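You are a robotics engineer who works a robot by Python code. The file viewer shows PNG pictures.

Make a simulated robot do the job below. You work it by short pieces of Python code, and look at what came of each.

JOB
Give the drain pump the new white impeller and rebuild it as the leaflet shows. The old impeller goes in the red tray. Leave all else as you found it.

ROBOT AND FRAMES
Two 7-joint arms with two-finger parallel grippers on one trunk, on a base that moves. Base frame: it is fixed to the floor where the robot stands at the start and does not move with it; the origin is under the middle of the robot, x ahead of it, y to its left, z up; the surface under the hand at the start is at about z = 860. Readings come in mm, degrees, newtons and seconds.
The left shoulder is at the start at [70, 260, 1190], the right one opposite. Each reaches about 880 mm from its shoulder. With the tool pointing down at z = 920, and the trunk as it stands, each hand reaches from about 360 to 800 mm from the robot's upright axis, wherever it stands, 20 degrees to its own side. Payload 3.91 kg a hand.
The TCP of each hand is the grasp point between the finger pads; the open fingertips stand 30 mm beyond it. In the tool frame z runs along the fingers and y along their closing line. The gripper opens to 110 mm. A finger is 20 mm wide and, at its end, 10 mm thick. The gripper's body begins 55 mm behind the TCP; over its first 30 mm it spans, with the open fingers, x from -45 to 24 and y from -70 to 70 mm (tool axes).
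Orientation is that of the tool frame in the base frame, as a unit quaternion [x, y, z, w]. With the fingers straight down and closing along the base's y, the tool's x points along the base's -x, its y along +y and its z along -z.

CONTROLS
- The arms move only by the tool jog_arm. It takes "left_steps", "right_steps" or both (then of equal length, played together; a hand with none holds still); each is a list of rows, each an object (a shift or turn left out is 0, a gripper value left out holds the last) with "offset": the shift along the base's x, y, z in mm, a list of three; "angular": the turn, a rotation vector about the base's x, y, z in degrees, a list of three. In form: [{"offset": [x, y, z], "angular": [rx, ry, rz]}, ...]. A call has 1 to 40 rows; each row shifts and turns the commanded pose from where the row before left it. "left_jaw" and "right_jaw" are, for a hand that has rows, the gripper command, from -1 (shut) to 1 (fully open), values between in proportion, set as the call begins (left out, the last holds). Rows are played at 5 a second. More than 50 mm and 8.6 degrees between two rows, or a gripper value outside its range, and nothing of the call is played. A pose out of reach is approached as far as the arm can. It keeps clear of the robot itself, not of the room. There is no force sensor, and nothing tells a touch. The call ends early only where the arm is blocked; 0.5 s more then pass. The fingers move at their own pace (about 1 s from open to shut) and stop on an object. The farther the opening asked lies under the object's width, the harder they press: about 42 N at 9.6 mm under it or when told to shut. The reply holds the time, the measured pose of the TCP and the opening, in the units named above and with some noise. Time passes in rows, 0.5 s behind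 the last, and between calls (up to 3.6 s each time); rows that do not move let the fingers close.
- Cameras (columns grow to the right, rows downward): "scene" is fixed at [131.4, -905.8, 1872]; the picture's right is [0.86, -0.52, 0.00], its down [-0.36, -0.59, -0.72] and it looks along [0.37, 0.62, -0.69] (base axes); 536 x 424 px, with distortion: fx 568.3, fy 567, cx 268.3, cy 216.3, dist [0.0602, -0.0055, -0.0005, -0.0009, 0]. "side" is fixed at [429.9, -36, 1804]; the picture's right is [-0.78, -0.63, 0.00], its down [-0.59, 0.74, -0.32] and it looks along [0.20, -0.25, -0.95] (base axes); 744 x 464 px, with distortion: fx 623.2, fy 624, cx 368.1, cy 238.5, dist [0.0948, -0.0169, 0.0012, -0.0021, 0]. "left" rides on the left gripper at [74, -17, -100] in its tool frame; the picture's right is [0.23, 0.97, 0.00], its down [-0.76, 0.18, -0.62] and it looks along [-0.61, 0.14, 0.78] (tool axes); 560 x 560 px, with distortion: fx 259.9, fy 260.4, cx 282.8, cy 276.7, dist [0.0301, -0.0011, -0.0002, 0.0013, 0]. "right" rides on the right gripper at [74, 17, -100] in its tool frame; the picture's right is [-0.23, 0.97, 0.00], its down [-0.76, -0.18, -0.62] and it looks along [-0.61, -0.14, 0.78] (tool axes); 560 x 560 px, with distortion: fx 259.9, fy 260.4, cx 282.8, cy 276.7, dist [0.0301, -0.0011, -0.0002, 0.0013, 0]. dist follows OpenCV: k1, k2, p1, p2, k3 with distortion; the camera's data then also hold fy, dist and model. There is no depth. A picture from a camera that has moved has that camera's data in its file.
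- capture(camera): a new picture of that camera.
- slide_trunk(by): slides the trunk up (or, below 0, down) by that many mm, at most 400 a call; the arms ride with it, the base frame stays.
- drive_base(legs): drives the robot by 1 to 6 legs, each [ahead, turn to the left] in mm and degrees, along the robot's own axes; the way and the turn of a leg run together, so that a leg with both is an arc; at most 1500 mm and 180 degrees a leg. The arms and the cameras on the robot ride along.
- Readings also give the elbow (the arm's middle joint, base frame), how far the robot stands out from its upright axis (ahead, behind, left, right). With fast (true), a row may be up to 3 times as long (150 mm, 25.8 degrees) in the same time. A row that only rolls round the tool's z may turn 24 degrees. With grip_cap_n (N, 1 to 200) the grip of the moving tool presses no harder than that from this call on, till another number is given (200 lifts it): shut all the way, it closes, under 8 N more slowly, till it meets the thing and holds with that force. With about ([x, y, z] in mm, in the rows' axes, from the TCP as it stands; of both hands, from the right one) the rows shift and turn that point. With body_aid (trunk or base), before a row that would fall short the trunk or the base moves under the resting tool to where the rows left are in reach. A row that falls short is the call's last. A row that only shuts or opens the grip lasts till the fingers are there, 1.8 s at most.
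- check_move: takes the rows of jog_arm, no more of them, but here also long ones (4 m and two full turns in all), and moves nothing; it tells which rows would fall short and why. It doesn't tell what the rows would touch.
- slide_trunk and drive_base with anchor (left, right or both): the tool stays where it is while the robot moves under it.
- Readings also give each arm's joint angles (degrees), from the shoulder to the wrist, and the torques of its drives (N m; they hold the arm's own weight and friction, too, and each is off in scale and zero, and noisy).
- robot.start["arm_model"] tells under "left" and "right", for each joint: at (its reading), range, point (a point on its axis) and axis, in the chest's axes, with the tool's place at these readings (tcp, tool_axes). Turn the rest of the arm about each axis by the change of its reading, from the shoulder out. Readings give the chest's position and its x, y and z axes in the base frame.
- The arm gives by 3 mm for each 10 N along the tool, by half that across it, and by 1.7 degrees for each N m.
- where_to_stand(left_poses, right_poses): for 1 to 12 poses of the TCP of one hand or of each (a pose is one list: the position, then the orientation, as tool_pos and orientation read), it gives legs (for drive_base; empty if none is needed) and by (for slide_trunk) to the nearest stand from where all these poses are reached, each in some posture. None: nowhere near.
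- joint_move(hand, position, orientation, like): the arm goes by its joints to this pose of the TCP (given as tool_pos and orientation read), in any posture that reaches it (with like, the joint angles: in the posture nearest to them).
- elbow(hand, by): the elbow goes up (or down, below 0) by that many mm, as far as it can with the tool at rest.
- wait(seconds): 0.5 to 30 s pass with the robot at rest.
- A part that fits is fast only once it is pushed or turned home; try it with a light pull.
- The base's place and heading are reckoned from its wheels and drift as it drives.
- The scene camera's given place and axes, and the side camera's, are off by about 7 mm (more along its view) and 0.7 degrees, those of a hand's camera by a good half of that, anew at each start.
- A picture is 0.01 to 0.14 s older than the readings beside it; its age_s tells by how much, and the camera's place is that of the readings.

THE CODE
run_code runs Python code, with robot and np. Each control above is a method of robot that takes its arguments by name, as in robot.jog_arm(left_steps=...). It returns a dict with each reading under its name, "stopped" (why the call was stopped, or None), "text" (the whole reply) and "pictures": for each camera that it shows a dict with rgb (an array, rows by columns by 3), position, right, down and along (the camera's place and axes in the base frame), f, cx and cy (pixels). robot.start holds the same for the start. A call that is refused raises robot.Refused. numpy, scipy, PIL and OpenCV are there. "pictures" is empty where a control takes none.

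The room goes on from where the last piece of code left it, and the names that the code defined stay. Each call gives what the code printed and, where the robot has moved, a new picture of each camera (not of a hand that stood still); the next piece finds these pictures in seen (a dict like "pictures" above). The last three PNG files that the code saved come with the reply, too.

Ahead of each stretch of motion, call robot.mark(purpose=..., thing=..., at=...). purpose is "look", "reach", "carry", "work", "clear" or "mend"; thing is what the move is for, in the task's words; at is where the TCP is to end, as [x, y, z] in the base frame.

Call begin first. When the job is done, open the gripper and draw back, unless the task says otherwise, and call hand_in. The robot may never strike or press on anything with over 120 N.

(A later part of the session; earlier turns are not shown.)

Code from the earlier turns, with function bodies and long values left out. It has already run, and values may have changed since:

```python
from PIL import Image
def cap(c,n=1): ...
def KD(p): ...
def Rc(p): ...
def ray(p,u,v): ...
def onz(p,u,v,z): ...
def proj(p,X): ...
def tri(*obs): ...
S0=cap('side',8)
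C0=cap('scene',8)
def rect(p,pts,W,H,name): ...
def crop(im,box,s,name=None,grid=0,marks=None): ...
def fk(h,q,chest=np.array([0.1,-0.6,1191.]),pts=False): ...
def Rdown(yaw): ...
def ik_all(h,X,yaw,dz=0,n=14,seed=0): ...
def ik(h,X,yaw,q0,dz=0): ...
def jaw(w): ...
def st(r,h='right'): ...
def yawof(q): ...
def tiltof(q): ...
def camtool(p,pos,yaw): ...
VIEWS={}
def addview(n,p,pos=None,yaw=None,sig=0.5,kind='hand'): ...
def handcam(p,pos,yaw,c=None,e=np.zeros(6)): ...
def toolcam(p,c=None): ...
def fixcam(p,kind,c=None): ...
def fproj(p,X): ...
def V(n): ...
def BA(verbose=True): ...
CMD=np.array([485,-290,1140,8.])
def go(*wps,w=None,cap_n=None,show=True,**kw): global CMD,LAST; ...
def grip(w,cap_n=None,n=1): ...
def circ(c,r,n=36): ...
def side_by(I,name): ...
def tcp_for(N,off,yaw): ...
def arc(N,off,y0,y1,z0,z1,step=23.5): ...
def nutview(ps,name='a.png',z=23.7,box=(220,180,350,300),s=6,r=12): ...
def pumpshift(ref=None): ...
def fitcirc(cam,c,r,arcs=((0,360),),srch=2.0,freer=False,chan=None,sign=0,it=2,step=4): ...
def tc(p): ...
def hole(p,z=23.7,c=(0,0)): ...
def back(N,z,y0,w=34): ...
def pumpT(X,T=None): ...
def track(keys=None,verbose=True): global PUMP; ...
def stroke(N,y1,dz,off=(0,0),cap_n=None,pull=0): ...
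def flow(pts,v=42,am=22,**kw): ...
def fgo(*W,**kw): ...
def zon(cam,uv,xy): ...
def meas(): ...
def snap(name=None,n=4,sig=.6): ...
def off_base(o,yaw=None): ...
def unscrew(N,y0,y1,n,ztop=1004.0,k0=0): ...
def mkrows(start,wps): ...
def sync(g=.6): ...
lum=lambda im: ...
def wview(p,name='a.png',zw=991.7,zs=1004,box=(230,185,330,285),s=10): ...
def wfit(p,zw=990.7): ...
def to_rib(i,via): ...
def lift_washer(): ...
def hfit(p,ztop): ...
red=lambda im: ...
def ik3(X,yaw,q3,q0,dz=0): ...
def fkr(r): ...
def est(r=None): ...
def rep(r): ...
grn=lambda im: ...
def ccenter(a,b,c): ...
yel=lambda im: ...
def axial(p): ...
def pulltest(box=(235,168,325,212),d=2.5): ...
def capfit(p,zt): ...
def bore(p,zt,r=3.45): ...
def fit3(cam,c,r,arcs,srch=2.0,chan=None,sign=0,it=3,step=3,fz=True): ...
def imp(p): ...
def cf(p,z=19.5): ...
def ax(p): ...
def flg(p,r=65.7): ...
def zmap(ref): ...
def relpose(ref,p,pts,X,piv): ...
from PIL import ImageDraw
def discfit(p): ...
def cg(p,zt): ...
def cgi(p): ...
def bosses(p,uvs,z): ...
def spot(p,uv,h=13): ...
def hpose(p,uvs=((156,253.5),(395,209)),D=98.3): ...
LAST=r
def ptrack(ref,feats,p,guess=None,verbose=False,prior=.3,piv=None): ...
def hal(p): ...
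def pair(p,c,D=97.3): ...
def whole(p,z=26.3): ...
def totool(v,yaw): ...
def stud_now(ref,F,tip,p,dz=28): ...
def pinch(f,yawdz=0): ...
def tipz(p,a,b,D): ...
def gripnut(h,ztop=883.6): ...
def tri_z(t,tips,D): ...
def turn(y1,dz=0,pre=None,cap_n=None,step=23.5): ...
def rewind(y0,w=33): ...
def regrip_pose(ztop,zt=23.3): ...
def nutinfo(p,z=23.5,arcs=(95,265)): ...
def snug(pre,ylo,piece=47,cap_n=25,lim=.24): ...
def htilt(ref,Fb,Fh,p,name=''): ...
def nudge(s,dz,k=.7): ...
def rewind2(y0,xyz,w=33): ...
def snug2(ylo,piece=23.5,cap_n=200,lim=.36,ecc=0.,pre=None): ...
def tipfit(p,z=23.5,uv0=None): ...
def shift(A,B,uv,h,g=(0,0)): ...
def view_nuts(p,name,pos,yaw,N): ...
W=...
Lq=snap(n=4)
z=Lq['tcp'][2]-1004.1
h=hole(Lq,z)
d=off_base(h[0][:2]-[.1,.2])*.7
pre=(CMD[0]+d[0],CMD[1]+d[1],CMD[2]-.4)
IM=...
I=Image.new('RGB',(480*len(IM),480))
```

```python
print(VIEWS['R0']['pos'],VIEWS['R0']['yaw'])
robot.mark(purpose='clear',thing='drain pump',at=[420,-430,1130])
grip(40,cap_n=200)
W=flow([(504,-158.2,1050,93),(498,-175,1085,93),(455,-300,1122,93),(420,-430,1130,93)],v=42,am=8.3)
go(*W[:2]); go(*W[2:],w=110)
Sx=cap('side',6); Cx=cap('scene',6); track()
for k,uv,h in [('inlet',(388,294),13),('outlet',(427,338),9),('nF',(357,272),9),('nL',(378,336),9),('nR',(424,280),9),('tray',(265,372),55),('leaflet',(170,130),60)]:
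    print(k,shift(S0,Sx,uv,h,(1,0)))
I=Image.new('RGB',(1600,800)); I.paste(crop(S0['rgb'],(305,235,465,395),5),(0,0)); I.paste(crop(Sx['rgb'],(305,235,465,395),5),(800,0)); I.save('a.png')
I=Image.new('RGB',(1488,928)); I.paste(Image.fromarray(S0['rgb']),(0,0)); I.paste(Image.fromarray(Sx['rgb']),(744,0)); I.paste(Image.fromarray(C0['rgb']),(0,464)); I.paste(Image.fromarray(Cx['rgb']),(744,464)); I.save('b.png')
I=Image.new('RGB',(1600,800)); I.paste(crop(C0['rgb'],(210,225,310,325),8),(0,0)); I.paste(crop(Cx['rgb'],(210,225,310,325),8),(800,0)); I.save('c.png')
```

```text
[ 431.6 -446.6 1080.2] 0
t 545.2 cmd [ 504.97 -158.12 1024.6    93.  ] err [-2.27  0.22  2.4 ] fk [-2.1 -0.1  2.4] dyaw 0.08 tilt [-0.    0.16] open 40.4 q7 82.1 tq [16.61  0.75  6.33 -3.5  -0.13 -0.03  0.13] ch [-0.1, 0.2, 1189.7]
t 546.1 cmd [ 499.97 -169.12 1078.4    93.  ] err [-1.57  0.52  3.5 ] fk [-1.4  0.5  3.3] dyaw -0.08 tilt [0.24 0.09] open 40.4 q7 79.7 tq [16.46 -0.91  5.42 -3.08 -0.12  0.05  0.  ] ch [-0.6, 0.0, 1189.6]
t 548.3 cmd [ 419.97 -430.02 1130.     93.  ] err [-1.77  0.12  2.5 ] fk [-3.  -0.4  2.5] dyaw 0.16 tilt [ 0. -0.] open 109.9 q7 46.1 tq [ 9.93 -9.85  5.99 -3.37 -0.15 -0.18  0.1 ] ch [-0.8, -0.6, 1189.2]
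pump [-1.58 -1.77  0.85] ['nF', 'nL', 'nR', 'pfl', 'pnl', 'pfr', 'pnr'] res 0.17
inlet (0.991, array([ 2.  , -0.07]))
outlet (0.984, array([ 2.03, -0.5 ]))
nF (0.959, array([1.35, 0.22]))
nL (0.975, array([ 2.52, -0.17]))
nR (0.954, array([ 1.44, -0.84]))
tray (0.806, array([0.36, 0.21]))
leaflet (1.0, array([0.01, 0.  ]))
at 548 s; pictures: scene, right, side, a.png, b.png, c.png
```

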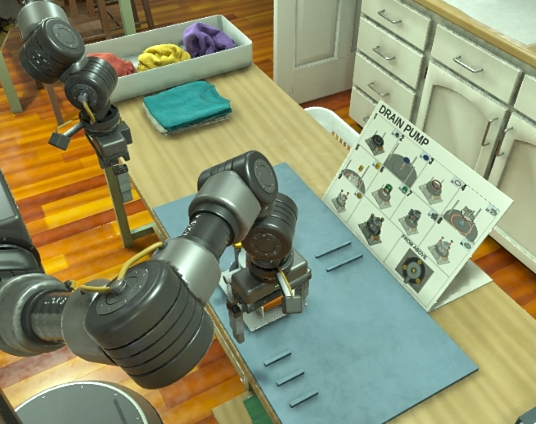

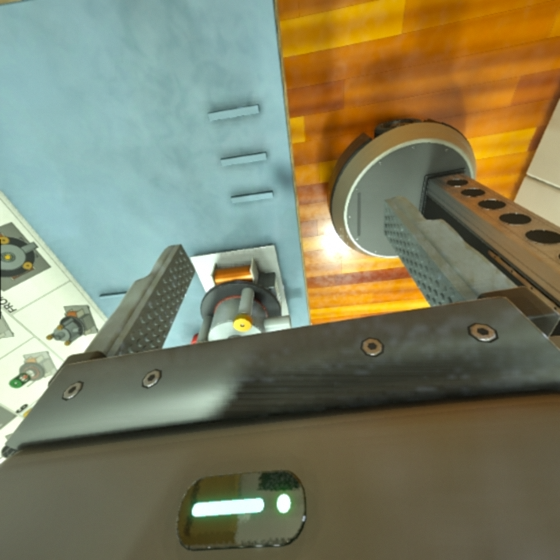

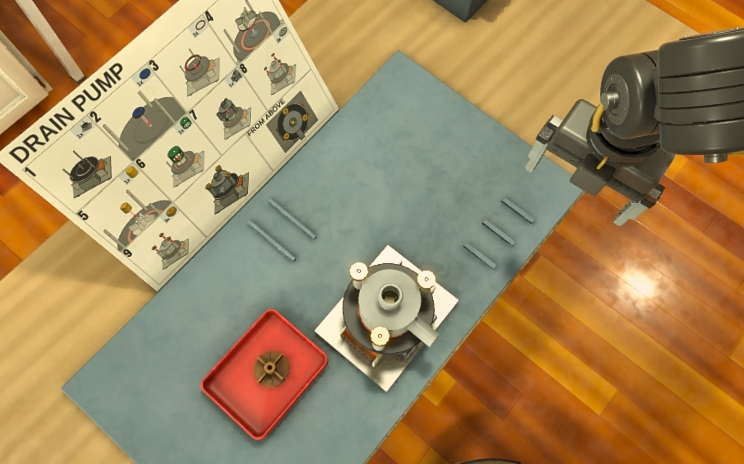

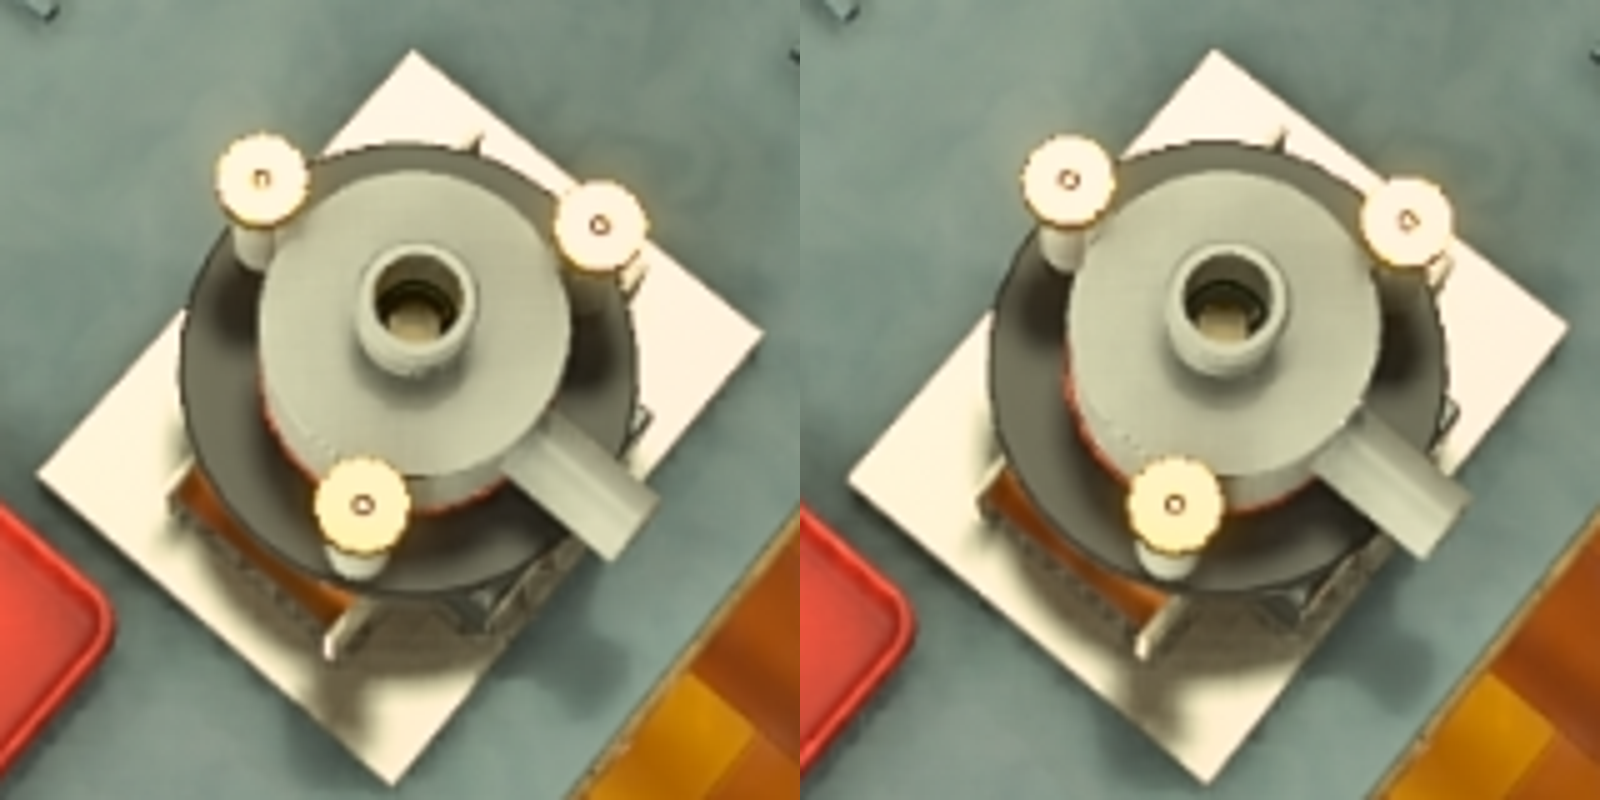

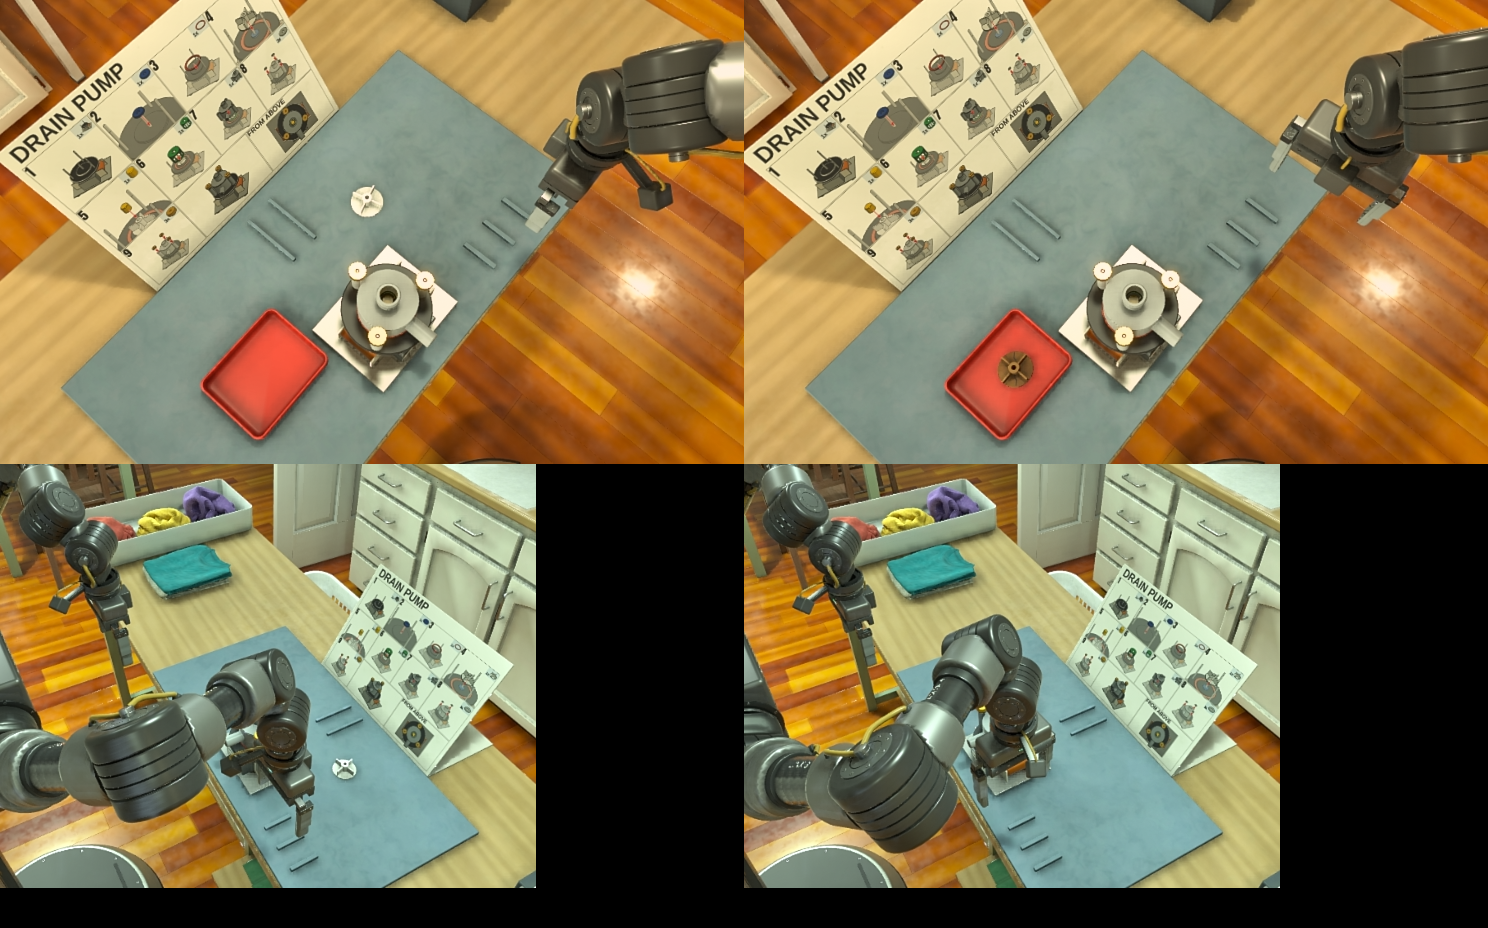

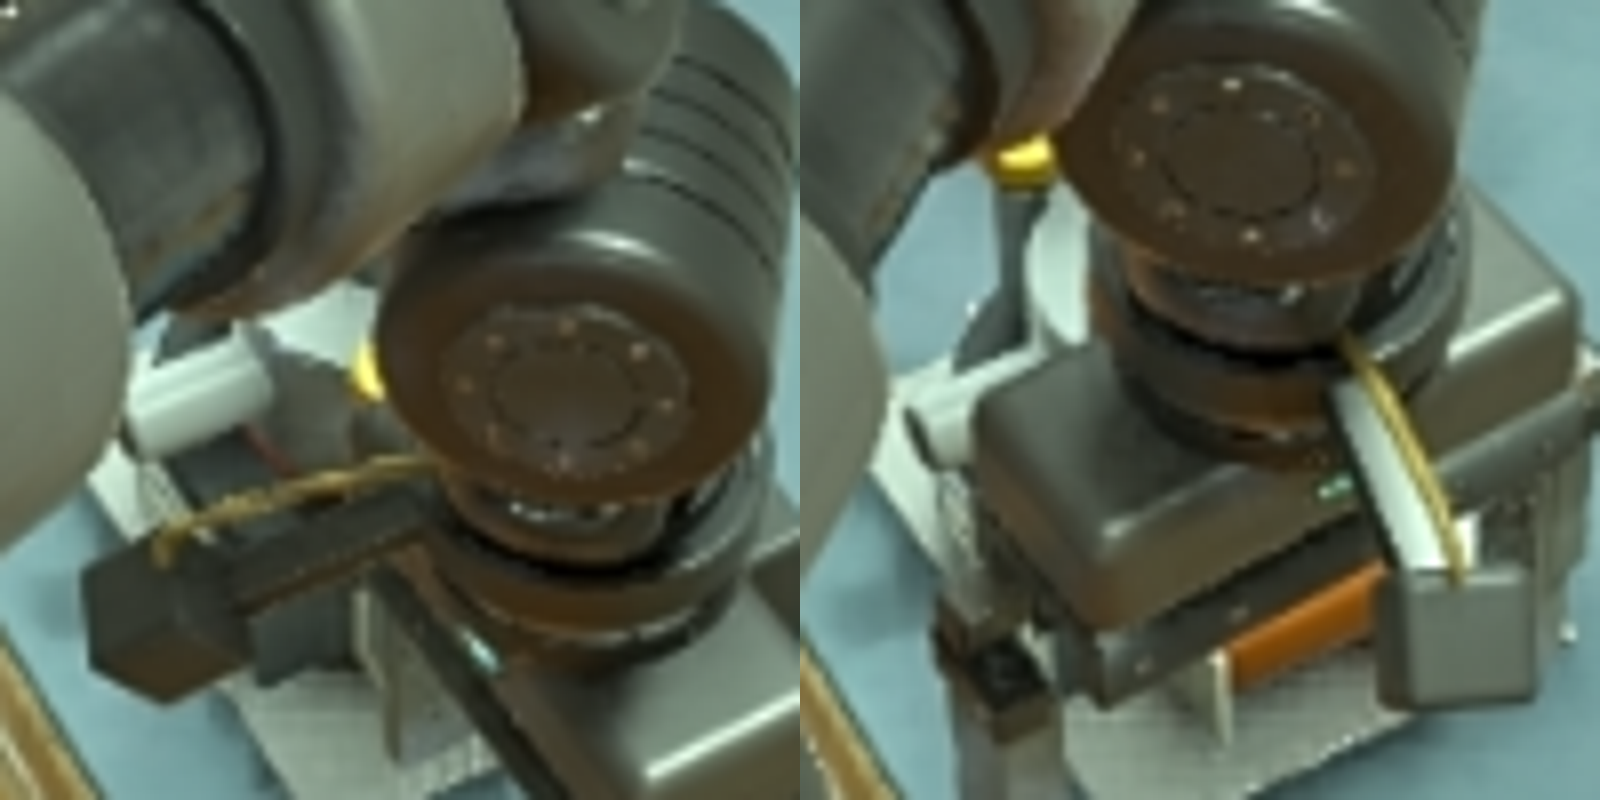

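```python
ks=['I1','I3','I4','I5','I6','T0','T1','T2','N3','N4','N5','N6','N7','N8','K9','Ky','Gd','Gm']
I=Image.new('RGB',(320*6,320*3))
for i,k in enumerate(ks):
    A=crop(VIEWS[k]['p']['rgb'],(180,110,380,310),1.6); ImageDraw.Draw(A).text((5,5),k,fill=(255,0,255)); I.paste(A,(320*(i%6),320*(i//6)))
I.save('a.png')
print({k:LAST[k] for k in ('left_opening','right_opening','robot x, y, heading','right_tool_pos','left_tool_pos')})
```

```text
{'left_opening': 110.2, 'right_opening': 109.9, 'robot x, y, heading': [-0.1, -2.1, 0.1], 'right_tool_pos': [418.2, -429.9, 1132.5], 'left_tool_pos': [316.7, -9.8, 1170.0]}
at 548 s; pictures: a.png
```

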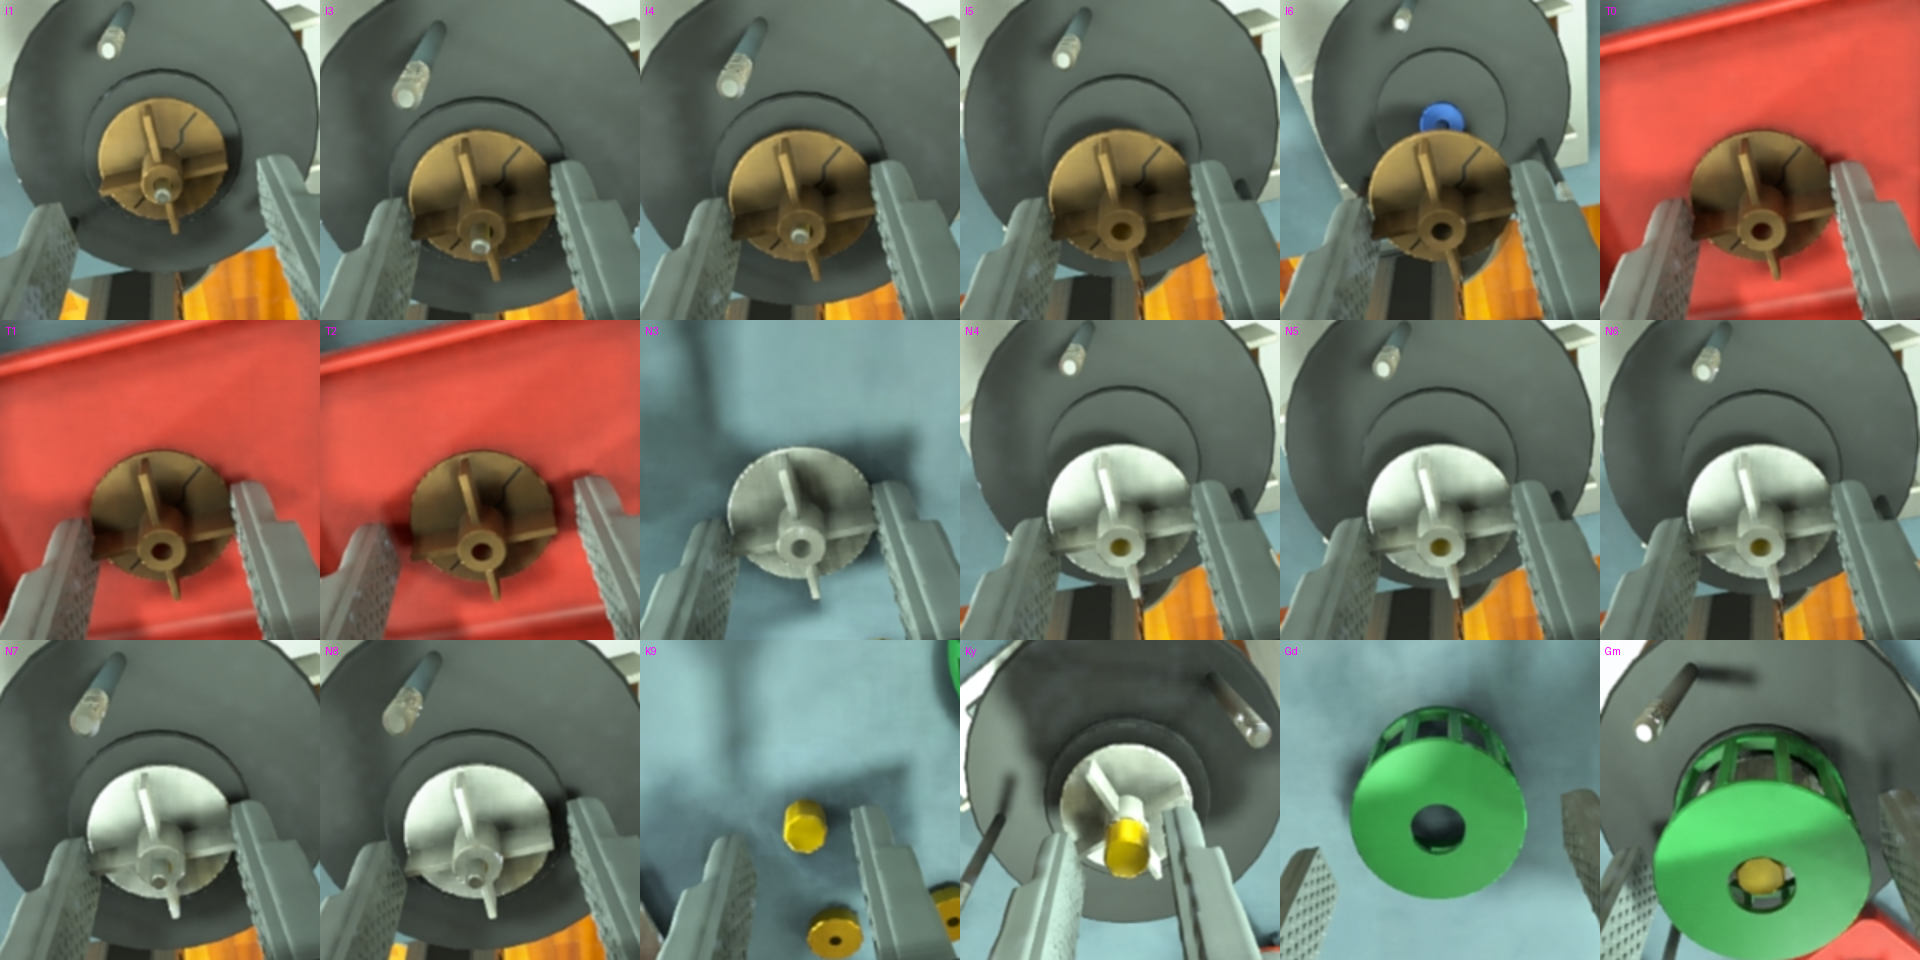

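Request:
hand_in()

```text
Handed in.
```

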